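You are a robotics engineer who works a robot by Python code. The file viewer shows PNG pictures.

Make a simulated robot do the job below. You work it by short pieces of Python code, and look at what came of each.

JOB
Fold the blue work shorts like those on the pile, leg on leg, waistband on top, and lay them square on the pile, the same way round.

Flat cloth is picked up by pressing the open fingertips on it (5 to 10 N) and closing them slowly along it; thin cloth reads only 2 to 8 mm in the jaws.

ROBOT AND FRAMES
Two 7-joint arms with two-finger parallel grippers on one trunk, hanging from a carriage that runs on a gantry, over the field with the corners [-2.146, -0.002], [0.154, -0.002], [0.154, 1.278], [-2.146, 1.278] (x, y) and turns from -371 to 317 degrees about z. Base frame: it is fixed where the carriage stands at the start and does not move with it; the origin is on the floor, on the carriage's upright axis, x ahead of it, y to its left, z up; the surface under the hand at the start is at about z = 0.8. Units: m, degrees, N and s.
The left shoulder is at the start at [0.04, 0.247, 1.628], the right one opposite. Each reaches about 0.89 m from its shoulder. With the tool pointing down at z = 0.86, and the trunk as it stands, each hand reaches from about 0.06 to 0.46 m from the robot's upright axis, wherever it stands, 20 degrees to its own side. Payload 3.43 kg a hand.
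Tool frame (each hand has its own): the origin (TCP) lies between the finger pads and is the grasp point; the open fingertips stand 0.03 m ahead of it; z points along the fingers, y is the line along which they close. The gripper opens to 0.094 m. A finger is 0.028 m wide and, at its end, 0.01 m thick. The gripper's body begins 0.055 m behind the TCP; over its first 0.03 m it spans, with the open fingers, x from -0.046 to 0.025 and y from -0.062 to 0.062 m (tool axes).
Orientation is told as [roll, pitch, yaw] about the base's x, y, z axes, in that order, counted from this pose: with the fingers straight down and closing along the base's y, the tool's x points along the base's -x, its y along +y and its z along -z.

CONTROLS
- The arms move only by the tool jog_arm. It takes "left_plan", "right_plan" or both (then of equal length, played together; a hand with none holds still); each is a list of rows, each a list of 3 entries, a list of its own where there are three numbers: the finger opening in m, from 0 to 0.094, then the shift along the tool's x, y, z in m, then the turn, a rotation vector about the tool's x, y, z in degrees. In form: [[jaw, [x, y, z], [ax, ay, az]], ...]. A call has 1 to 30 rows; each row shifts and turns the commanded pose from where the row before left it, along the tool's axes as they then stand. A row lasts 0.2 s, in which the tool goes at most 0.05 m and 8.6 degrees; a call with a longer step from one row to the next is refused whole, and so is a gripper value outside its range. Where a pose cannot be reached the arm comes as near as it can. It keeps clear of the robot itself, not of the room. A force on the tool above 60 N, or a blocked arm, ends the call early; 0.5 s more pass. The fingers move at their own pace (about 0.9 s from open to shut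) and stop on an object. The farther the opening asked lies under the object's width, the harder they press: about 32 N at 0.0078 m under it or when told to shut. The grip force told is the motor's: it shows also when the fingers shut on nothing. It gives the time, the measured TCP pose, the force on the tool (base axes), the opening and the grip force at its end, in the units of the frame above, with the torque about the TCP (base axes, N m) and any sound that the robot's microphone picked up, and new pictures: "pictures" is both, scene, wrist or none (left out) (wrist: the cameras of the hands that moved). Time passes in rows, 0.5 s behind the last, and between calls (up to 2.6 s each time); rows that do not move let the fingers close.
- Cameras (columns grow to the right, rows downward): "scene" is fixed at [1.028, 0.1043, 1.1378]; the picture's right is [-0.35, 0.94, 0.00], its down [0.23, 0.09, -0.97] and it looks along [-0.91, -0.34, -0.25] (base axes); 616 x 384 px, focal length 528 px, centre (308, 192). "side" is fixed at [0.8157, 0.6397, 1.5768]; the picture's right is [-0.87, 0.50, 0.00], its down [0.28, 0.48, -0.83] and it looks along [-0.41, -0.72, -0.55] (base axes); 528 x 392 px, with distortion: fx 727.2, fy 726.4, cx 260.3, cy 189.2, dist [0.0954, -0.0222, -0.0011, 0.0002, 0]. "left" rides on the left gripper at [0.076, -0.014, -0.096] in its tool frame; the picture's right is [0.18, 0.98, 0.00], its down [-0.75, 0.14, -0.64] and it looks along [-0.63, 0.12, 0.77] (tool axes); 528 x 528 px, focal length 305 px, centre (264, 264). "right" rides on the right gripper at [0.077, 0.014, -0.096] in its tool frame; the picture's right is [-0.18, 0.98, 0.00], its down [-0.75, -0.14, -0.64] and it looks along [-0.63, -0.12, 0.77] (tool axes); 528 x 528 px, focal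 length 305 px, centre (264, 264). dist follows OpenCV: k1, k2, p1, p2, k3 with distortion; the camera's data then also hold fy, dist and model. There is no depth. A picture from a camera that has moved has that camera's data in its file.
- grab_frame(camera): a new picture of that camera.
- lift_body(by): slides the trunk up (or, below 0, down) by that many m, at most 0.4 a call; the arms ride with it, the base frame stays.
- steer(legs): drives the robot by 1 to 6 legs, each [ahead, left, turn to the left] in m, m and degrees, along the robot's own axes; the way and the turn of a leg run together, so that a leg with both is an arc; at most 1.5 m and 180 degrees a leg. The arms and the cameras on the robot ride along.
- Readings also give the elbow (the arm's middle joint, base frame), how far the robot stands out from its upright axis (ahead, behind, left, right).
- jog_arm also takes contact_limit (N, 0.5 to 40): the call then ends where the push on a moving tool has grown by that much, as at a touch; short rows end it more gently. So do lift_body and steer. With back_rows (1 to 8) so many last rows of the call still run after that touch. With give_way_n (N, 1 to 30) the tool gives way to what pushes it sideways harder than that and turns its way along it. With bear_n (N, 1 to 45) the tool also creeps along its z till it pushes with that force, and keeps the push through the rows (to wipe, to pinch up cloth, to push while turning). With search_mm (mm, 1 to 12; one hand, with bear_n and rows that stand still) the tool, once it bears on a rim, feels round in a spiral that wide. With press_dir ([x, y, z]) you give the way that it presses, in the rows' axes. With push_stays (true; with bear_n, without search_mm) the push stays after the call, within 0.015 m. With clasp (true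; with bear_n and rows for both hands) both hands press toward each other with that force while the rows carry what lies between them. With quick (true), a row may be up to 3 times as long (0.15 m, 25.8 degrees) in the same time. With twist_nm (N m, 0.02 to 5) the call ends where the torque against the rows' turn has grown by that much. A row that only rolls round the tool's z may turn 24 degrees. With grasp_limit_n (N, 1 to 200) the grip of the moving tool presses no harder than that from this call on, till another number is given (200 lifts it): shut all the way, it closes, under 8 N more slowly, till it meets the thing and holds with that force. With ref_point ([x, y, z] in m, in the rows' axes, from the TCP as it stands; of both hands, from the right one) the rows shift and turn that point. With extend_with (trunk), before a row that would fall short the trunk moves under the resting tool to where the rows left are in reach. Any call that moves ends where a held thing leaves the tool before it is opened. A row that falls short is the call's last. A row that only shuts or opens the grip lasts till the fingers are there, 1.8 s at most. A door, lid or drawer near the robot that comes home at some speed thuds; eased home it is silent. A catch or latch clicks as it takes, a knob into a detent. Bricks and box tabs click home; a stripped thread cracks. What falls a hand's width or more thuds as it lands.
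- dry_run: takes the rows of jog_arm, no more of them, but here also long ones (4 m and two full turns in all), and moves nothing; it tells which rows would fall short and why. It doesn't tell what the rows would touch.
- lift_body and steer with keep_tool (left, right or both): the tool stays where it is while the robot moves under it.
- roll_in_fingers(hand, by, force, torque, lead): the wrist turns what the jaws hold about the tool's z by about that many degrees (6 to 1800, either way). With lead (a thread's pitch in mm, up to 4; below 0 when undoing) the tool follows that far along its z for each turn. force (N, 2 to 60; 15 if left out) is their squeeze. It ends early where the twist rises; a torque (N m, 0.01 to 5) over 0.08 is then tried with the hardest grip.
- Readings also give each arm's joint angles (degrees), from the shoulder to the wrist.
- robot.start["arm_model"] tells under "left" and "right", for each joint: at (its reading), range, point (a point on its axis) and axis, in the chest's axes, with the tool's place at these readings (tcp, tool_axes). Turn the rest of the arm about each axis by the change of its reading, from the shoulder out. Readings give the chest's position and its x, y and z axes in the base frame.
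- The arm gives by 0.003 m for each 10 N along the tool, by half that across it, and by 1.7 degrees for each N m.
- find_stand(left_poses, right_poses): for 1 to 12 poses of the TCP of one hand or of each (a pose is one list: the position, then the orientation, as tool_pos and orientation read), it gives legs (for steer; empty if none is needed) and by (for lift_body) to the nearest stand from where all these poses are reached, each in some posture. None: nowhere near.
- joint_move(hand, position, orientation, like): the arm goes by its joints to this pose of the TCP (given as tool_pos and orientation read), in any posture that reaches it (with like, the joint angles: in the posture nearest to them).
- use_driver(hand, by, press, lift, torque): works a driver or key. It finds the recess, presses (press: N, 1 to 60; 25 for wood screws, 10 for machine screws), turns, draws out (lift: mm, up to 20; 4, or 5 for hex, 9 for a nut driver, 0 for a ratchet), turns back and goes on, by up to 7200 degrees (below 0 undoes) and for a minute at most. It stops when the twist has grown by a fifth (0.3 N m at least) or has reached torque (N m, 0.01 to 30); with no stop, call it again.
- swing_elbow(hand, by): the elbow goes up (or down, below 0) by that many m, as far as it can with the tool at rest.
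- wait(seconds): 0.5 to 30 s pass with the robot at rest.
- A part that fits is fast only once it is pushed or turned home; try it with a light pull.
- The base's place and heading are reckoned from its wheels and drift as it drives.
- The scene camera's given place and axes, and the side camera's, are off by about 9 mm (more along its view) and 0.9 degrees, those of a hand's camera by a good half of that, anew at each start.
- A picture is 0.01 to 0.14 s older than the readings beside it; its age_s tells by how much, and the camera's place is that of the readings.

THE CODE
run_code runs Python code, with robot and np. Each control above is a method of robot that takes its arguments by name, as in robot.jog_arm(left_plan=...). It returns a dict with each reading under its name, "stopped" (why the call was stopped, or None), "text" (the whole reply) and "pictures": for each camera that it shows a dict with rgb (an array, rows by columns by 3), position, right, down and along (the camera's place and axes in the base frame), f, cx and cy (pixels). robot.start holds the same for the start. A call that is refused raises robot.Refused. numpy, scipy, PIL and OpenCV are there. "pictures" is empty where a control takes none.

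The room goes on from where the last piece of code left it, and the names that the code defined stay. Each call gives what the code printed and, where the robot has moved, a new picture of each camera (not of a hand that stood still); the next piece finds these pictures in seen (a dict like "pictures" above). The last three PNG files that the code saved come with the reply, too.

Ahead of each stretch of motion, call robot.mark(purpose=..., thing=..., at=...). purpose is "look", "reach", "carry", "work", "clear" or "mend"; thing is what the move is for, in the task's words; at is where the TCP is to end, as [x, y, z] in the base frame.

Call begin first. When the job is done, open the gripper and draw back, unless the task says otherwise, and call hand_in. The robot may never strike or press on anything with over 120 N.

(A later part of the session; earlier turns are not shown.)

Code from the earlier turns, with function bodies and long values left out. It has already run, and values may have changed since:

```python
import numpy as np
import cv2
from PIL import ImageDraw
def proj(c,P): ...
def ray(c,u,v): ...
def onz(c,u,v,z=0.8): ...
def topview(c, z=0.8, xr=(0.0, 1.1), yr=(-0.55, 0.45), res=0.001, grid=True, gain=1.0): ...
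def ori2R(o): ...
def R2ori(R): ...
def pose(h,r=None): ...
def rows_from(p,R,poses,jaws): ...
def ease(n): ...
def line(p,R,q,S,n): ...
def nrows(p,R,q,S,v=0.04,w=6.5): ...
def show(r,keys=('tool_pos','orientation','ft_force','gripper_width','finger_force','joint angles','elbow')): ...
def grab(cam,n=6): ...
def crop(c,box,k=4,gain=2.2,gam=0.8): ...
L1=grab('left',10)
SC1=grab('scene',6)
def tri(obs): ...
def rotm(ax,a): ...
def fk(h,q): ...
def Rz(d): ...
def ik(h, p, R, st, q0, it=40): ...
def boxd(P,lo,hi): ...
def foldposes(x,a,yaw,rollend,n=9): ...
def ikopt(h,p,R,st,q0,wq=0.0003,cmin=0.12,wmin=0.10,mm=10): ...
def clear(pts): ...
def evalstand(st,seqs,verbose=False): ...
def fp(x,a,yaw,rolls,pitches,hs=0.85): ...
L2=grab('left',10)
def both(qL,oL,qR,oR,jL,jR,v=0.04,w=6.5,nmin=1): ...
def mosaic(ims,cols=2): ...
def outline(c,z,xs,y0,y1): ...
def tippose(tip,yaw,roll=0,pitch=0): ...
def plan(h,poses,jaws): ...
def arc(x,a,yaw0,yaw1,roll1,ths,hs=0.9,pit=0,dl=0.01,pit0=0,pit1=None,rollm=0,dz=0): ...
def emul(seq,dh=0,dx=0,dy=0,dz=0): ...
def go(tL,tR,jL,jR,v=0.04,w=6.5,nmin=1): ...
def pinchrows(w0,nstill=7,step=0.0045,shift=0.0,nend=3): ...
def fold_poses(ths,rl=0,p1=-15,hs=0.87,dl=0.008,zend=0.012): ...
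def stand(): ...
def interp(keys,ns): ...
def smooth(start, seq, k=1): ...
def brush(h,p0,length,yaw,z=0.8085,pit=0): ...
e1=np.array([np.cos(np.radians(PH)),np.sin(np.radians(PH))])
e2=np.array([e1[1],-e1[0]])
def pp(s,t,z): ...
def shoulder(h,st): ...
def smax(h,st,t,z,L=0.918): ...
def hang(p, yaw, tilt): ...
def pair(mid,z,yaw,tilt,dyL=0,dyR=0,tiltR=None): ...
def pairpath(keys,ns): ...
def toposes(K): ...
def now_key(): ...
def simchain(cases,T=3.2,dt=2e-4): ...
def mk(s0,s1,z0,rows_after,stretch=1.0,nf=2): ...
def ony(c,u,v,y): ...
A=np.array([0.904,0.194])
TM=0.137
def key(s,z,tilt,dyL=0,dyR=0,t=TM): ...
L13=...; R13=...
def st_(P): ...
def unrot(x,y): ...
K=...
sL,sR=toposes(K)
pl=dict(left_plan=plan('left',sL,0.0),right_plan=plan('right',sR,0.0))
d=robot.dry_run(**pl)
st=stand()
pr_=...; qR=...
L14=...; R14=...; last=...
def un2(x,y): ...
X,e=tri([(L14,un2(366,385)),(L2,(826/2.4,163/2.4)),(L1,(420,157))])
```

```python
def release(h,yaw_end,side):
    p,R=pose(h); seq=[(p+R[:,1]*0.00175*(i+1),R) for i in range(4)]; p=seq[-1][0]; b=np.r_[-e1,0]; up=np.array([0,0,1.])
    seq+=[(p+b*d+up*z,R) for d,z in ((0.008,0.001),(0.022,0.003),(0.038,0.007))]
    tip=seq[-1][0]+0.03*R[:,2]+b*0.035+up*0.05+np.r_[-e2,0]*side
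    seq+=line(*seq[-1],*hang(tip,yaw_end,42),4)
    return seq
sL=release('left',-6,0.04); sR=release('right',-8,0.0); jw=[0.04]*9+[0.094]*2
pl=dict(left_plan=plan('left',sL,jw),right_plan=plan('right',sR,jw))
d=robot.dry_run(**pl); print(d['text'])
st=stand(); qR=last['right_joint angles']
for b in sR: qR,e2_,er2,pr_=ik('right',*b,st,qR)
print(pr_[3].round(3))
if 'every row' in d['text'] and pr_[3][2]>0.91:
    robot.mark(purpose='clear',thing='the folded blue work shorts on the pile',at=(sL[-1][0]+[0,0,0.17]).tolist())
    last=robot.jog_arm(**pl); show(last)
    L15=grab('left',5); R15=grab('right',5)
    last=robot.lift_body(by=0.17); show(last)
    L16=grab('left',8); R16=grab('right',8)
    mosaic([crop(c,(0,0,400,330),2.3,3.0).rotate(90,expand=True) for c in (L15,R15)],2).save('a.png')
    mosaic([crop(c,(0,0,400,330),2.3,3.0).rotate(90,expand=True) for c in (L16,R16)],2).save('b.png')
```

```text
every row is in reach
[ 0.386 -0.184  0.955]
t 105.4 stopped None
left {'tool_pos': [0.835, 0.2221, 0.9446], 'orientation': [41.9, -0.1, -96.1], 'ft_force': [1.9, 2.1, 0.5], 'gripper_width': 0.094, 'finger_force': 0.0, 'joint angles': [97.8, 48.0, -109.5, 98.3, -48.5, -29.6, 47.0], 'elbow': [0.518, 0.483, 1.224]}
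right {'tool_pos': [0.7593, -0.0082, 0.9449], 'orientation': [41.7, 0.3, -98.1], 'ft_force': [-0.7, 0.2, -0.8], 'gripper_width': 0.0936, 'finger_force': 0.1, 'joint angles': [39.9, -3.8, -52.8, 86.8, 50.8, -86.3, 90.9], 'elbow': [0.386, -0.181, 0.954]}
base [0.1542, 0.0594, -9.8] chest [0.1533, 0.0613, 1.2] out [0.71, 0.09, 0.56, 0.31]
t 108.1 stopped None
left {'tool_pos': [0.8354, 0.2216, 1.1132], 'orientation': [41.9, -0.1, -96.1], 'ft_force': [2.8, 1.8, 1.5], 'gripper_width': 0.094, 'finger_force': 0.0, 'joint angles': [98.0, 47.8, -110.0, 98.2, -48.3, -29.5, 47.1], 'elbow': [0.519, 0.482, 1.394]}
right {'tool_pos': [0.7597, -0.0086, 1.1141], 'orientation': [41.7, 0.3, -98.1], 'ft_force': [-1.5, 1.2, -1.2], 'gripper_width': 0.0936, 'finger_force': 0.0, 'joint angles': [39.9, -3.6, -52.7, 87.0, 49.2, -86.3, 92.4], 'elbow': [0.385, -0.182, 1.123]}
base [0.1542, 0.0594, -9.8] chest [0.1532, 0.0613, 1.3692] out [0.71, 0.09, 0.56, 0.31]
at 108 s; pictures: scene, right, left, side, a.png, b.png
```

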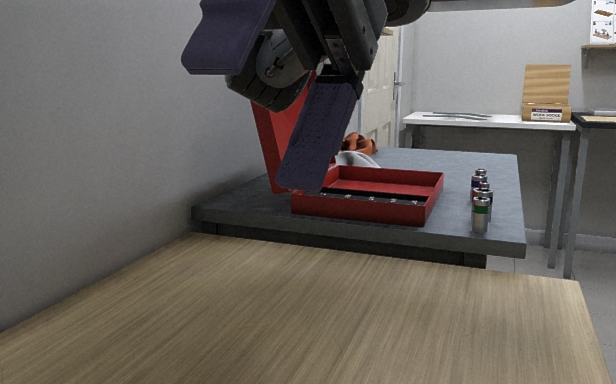

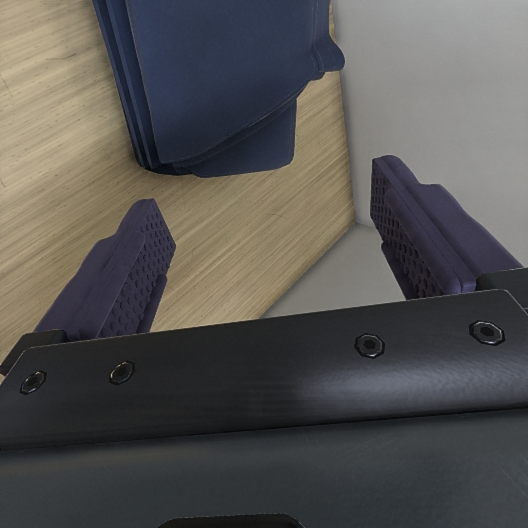

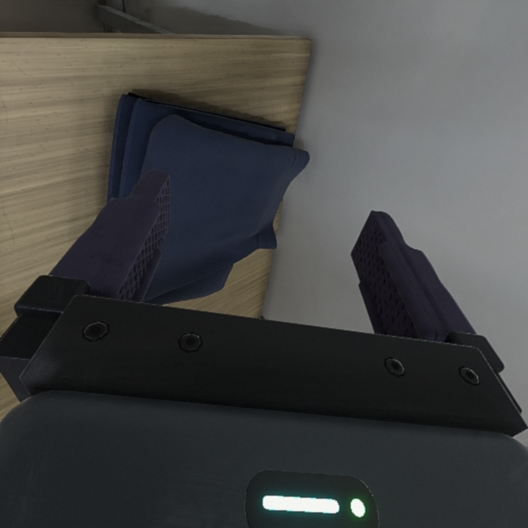

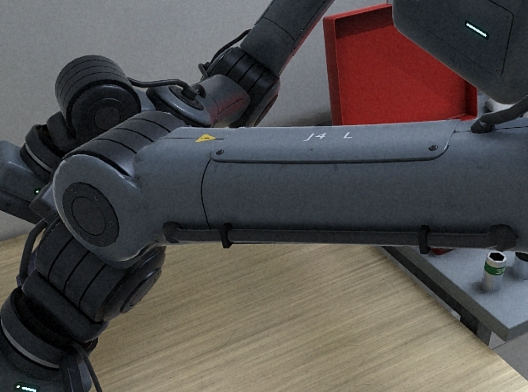

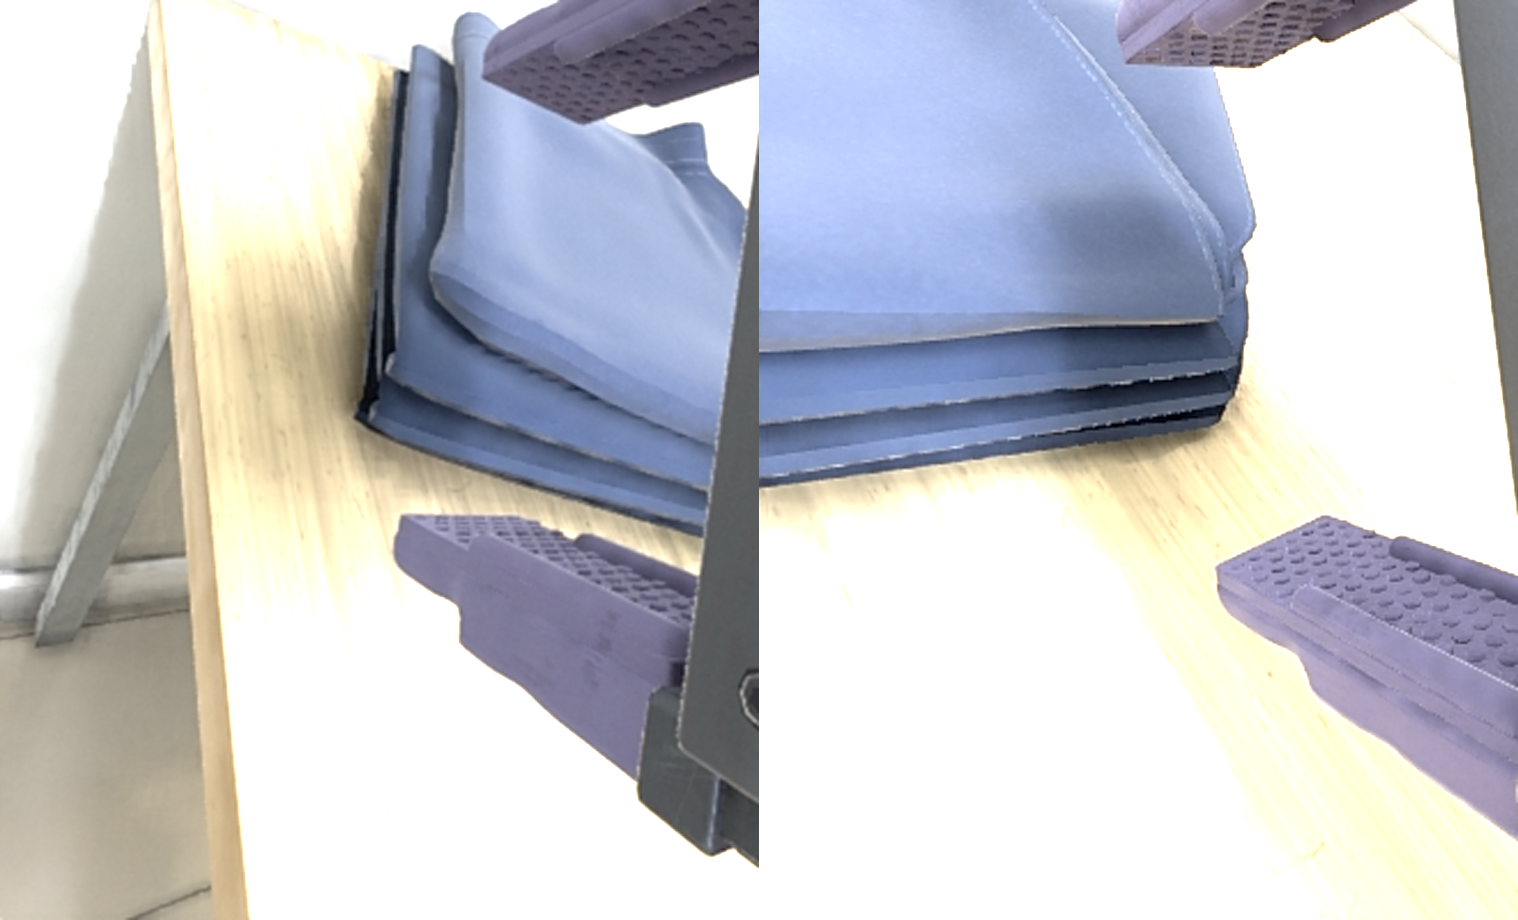

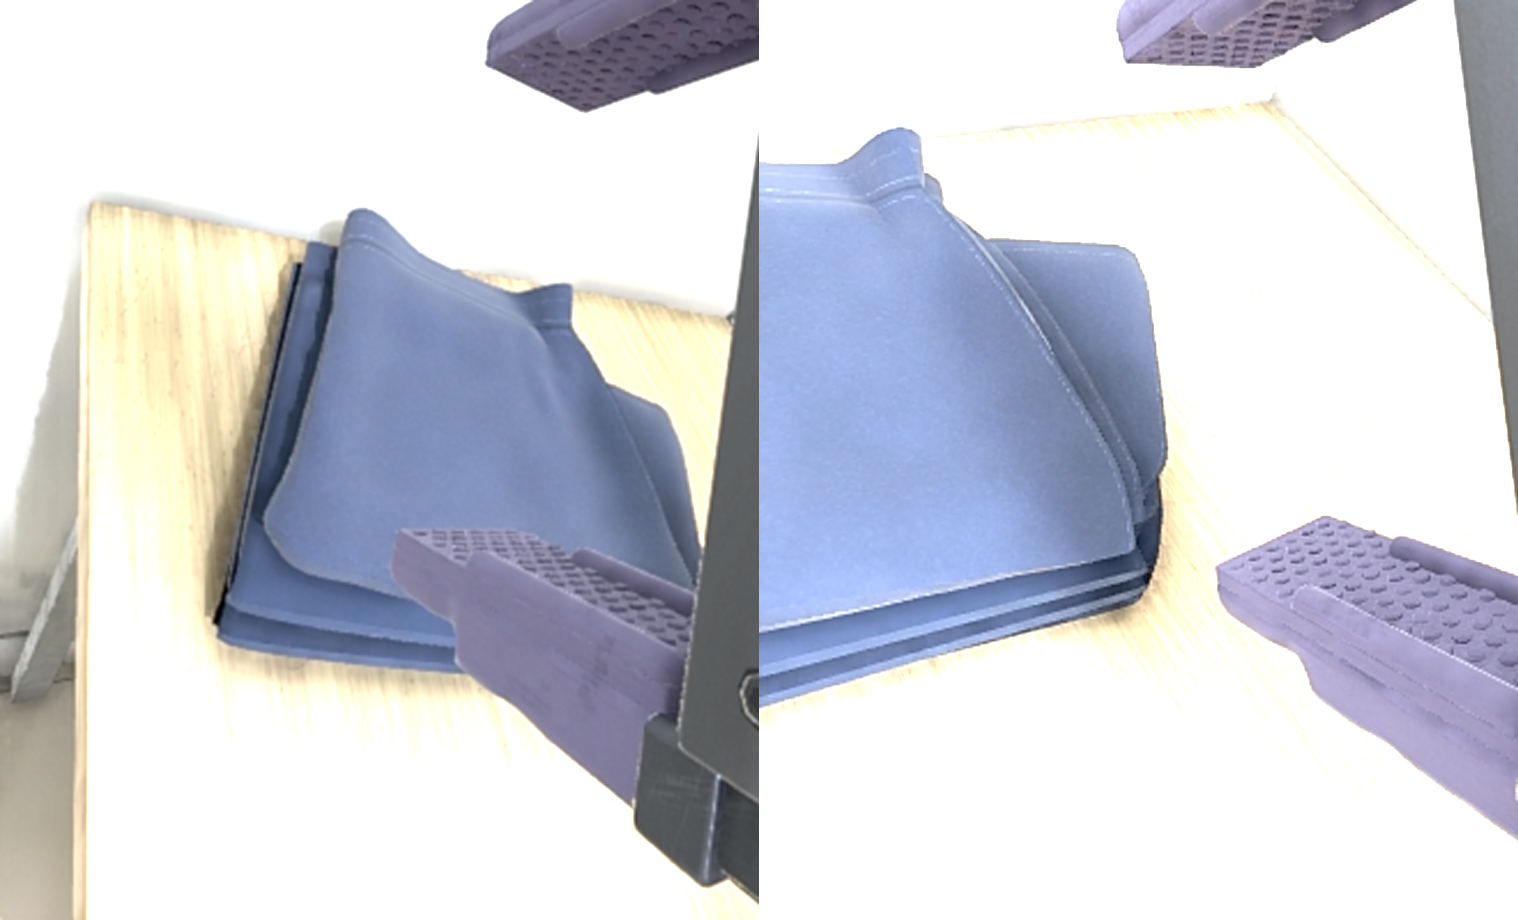

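```python
def un3(x,y): return 400-y/2.3,x/2.3
def un3r(x,y): return un3(x-759,y)
for nm,obs in {'fold corner straight':[(L15,un3(430,272)),(L16,un3(264,522))],'waist top straight':[(L15,un3(470,13)),(L16,un3(357,209))],
 'waist corner curved':[(L15,un3(703,124)),(L16,un3(571,284)),(R16,un3r(917,131))],'fold corner curved':[(R15,un3r(1218,322)),(R16,un3r(1134,550))],'hem outer':[(L16,un3(664,408)),(R16,un3r(1131,250))],
 'pile top near corner':[(L15,un3(386,375)),(L16,un3(226,603))],'pile waist corner':[(L15,un3(414,45)),(L16,un3(308,241))]}.items():
    X,e=tri(obs); print(nm,st_(X),np.round(e,4))
pile=[(0.905,0.196),(1.164,0.114),(1.098,-0.062),(1.058,-0.052),(1.02,-0.06),(0.998,-0.133),(0.974,-0.14),(0.812,-0.062),(0.905,0.196)]
ims=[]
for c in (L16,R16):
    im=topview(c,z=0.852,xr=(0.75,1.25),yr=(-0.22,0.28),res=0.0006,gain=2.2); dr=ImageDraw.Draw(im)
    dr.line([((0.28-y)/0.0006,(1.25-x)/0.0006) for x,y in pile],fill=(255,0,0),width=1); ims.append(im)
mosaic(ims).save('t.png')
SC12=grab('scene',4)
d=np.abs(cv2.GaussianBlur(SC12['f32'],(0,0),1)-cv2.GaussianBlur(SC1['f32'],(0,0),1))
mosaic([crop(SC1,(230,40,540,270),3,1.5),crop(SC12,(230,40,540,270),3,1.5)]).save('a.png')
```

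```text
fold corner straight [0.029, -0.0, 0.863] [0.0002 0.0002]
waist top straight [0.288, 0.017, 0.867] [0.0013 0.0013]
waist corner curved [0.263, 0.182, 0.894] [0.0016 0.0023 0.0012]
fold corner curved [-0.005, 0.255, 0.858] [0.0004 0.0004]
hem outer [0.207, 0.3, 0.852] [0.002 0.002]
pile top near corner [0.003, -0.003, 0.836] [0.0006 0.0006]
pile waist corner [0.268, -0.006, 0.839] [0.001 0.001]
at 108 s; pictures: t.png, a.png
```

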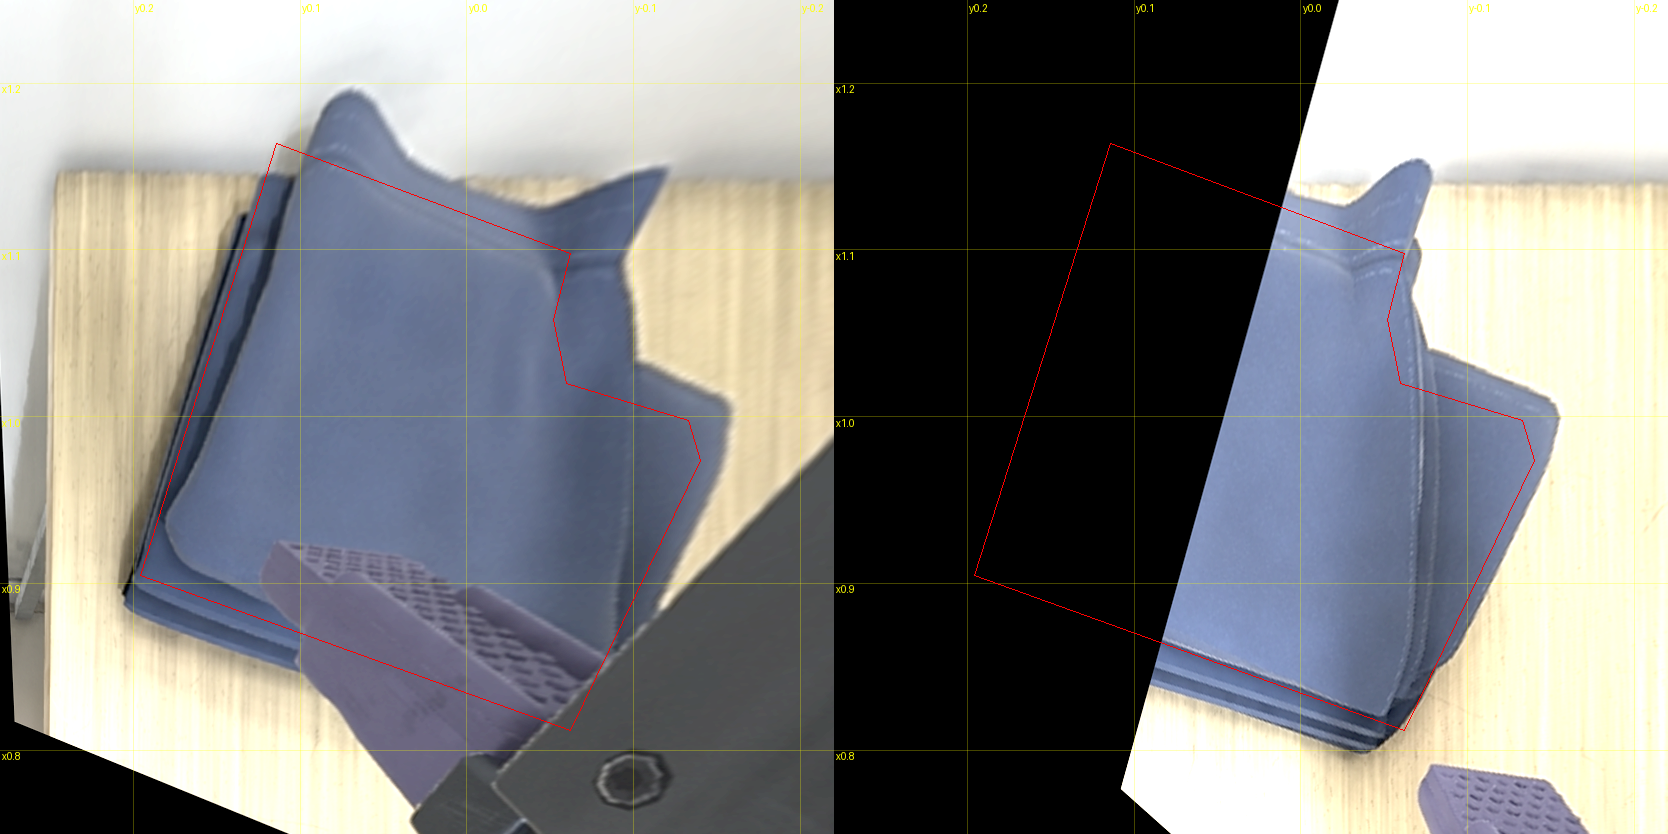

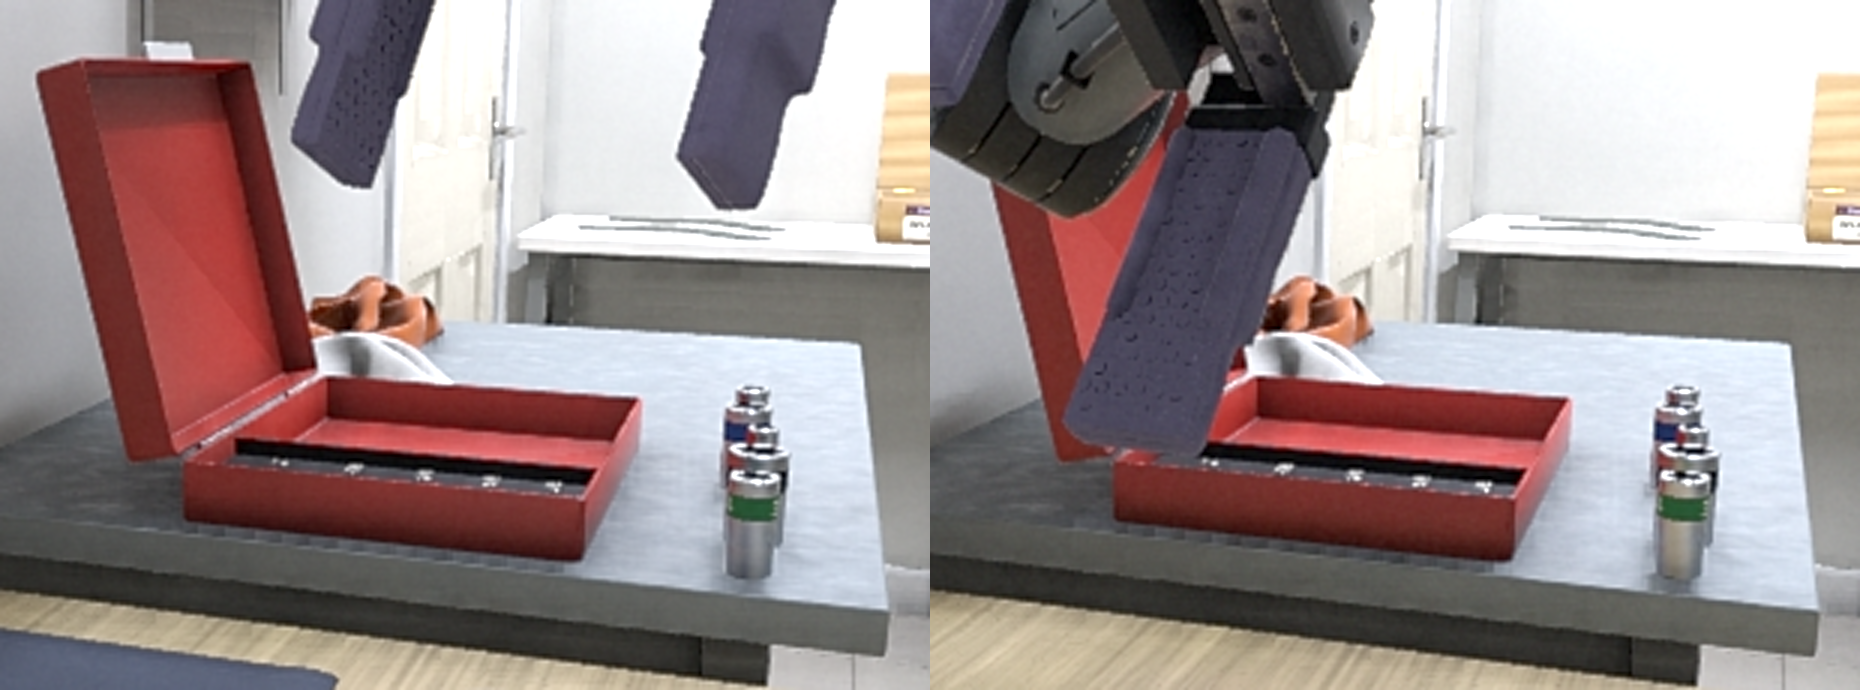

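```python
R16=grab('right',16); L16=grab('left',16)
mosaic([crop(R16,(270,0,370,110),8,3.0).rotate(90,expand=True),crop(L16,(220,190,320,300),8,3.5).rotate(90,expand=True)]).save('a.png')
crop(L15,(300,170,400,330),7,3.5).rotate(90,expand=True).save('b.png')
for nm,obs in {'seam under corner':[(L16,un3(573,325)),(R16,un3r(922,183)),(L15,un3(708,164))],'waistband root':[(L16,un3(520,296)),(R16,un3r(843,163))]}.items():
    X,e=tri(obs); print(nm,st_(X),np.round(e,4))
```

```text
seam under corner [0.226, 0.183, 0.885] [0.0028 0.0016 0.0024]
waistband root [0.249, 0.144, 0.878] [0.0003 0.0003]
at 108 s; pictures: a.png, b.png
```

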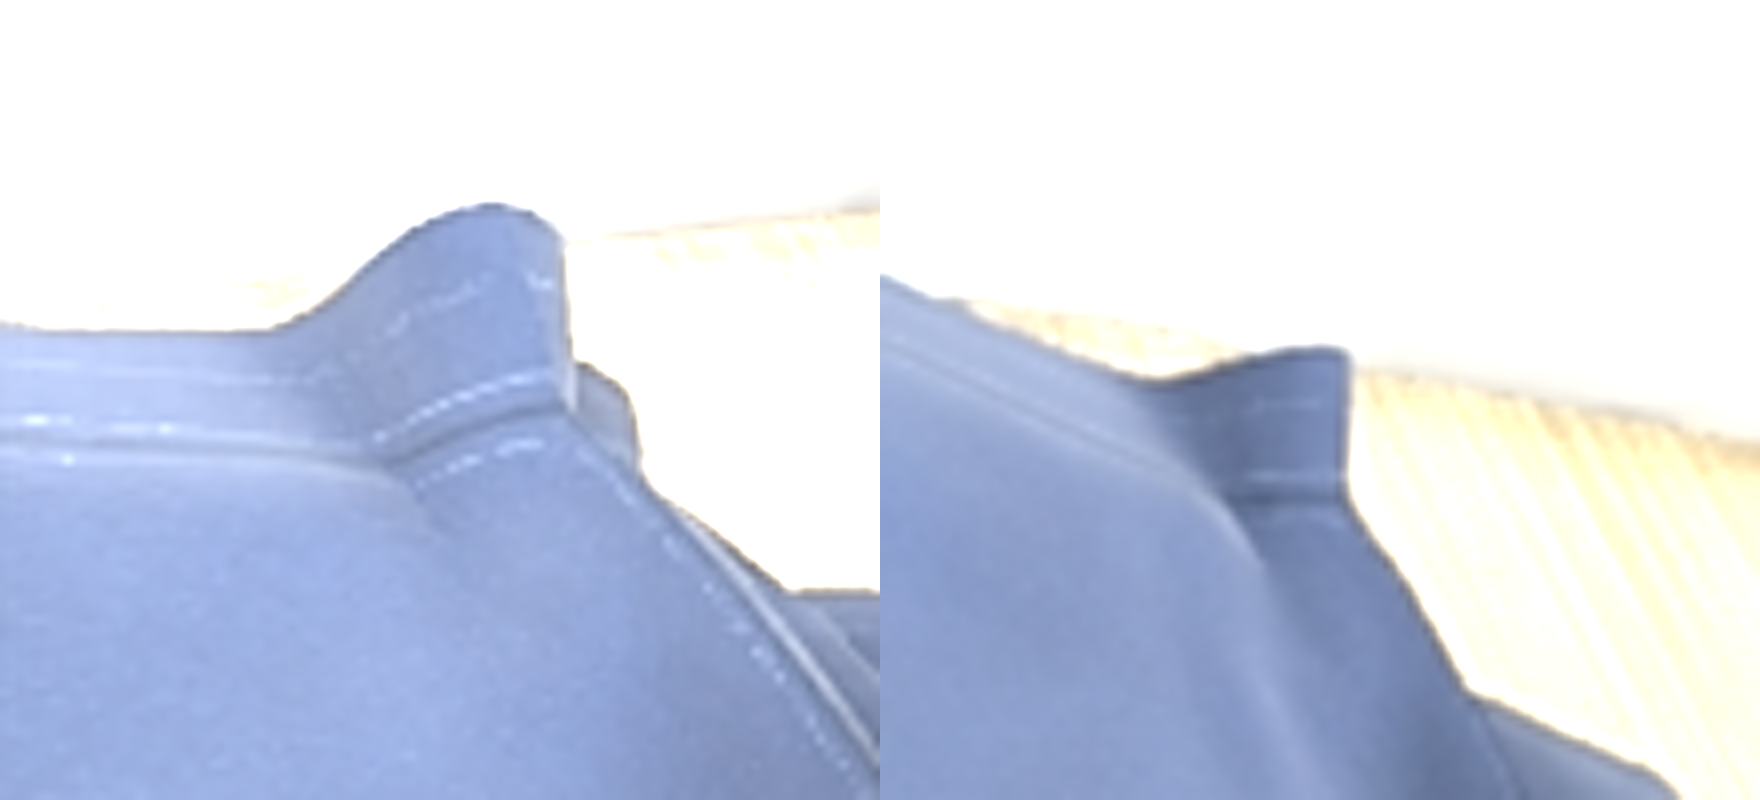

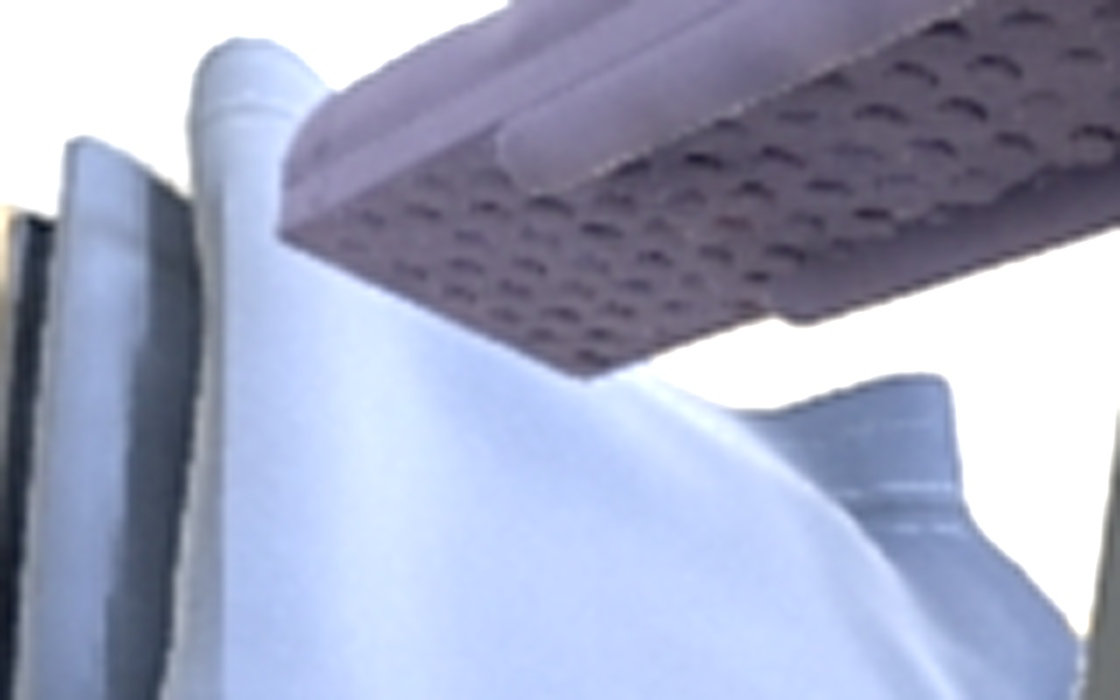

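```python
def pd(p,poly):
    poly=np.array(poly); a,b=poly[:-1],poly[1:]; t=np.clip(((p-a)*(b-a)).sum(1)/((b-a)**2).sum(1),0,1); return np.linalg.norm(a+(b-a)*t[:,None]-p,axis=1).min()
eR16=[(922,183),(965,232),(1010,285),(1055,350),(1100,425),(1125,480),(1134,550)]
eR15=[un3r(*p) for p in [(1028,0),(1070,55),(1110,110),(1160,175),(1200,235),(1217,290),(1218,322)]]
eL16=[un3(*p) for p in [(573,325),(600,372),(622,420),(650,490),(675,560)]]
zs=np.arange(0.83,0.91,0.001)
for p in eR16:
    Ps=[onz(R16,*un3r(*p),z) for z in zs]
    dL=[pd(proj(L16,P)[0],eL16) for P in Ps]; dR=[pd(proj(R15,P)[0],eR15) for P in Ps]
    print(st_(Ps[int(np.argmin(dL))]),round(min(dL),1),'| R15',st_(Ps[int(np.argmin(dR))]),round(min(dR),1))
R15b=crop(R15,(130,60,400,260),5,2.6).rotate(90,expand=True); R15b.save('a.png')
crop(R16,(110,0,350,200),5.5,2.6).rotate(90,expand=True).save('b.png')
crop(L16,(100,80,320,320),5,3.2).rotate(90,expand=True).save('t.png')
```

```text
[0.218, 0.181, 0.892] 0.0 | R15 [0.291, 0.183, 0.83] 59.1
[0.18, 0.199, 0.891] 0.1 | R15 [0.244, 0.205, 0.83] 26.9
[0.147, 0.218, 0.883] 0.1 | R15 [0.16, 0.22, 0.869] 0.0
[0.106, 0.235, 0.876] 0.0 | R15 [0.118, 0.238, 0.86] 0.0
[0.06, 0.251, 0.869] 0.1 | R15 [0.066, 0.253, 0.859] 0.0
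[0.035, 0.261, 0.852] 16.4 | R15 [0.031, 0.258, 0.861] 0.1
[-0.001, 0.259, 0.846] 42.3 | R15 [-0.005, 0.256, 0.858] 1.0
at 108 s; pictures: a.png, b.png, t.png
```

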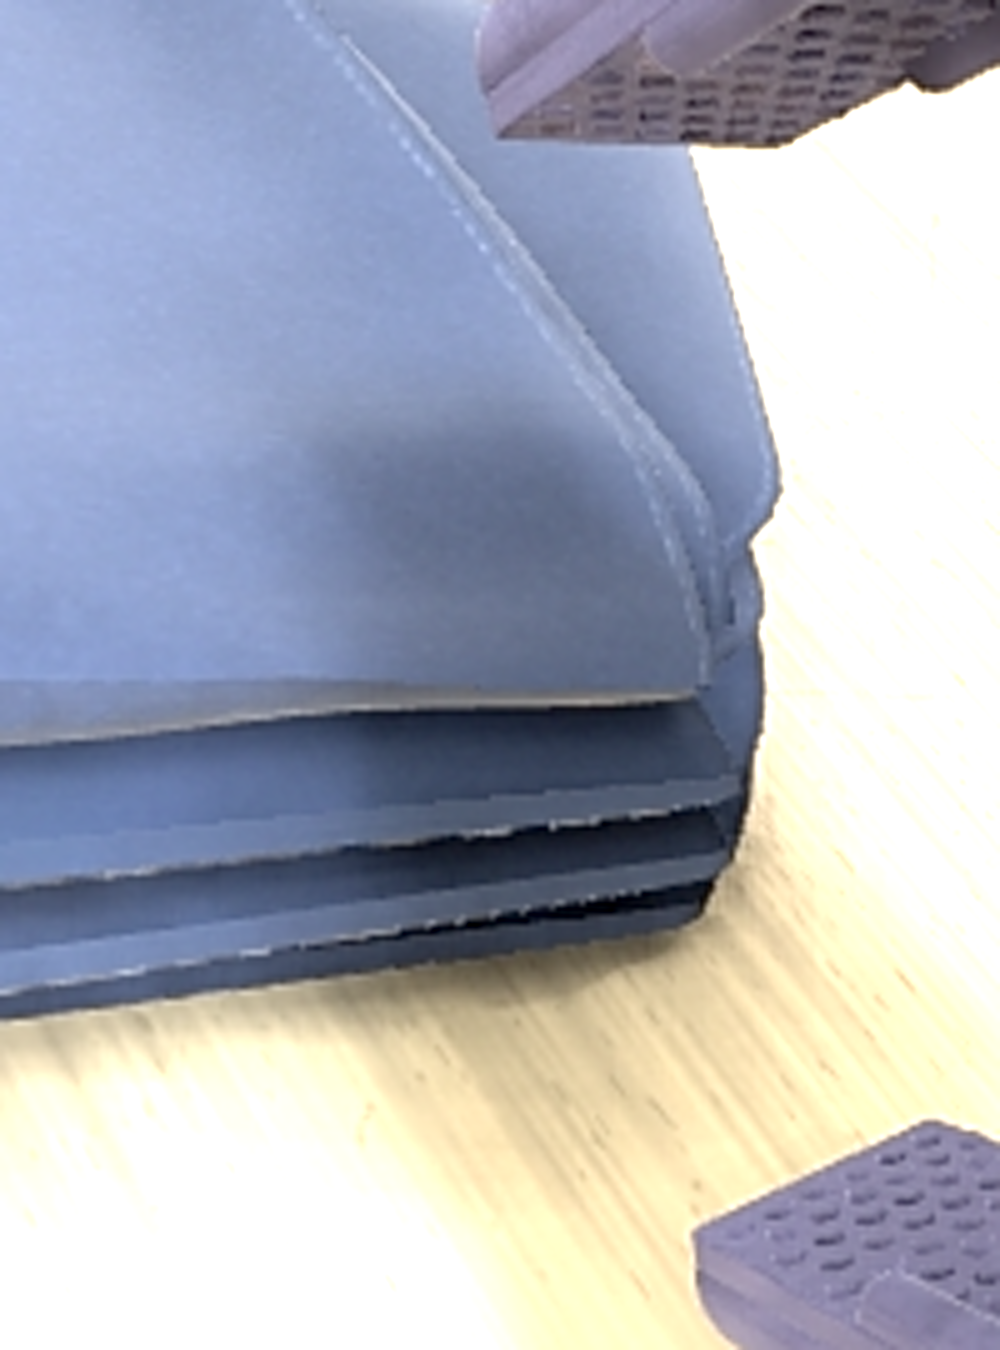

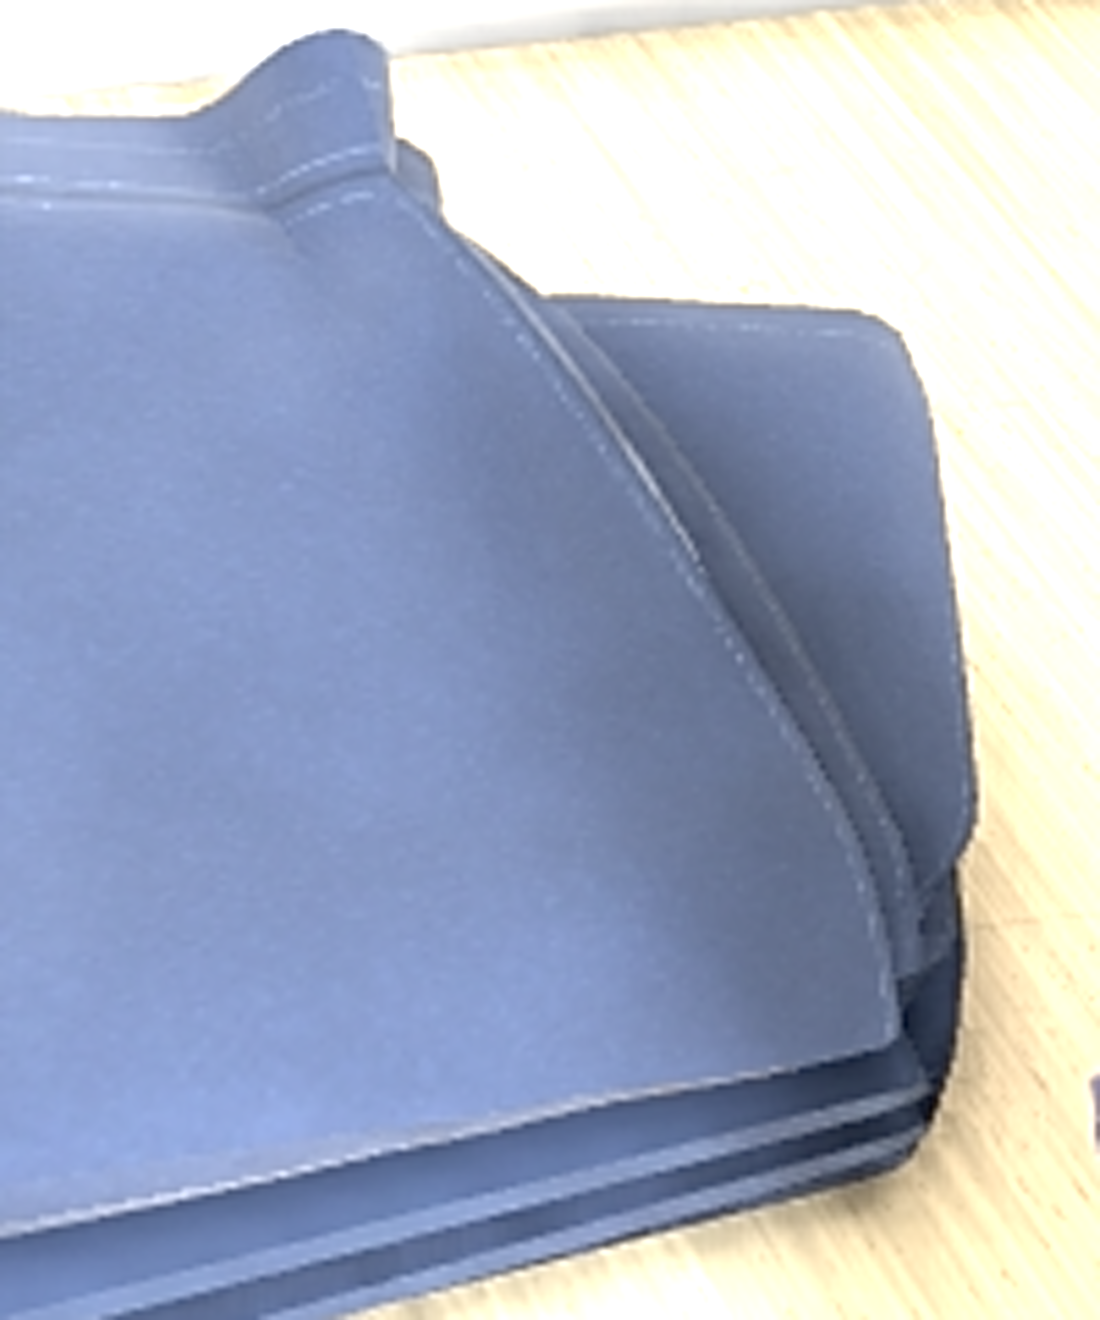

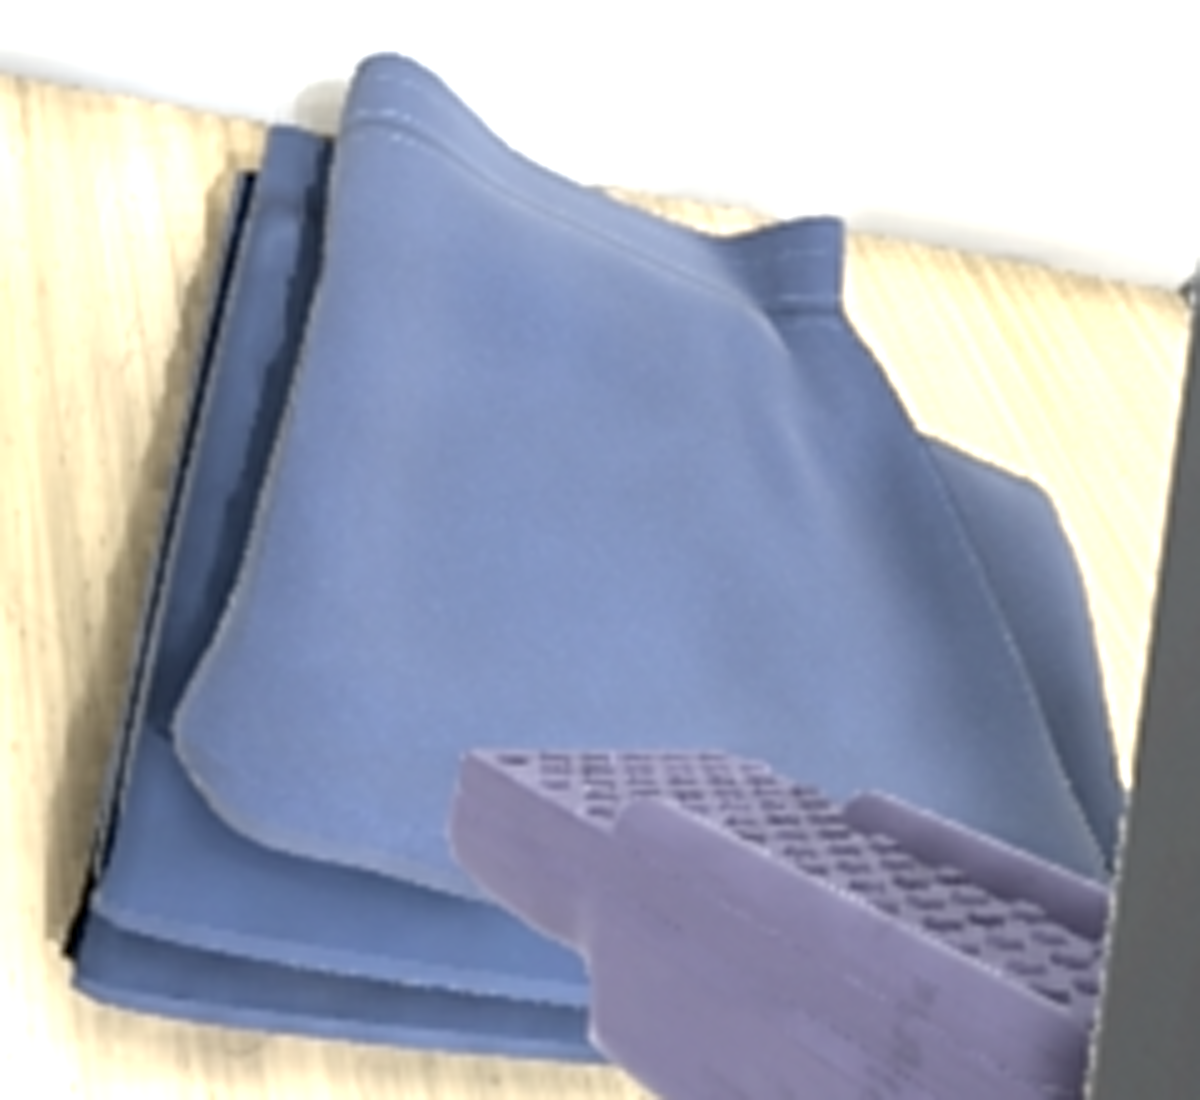

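Request:
hand_in()

```text
Handed in.
```

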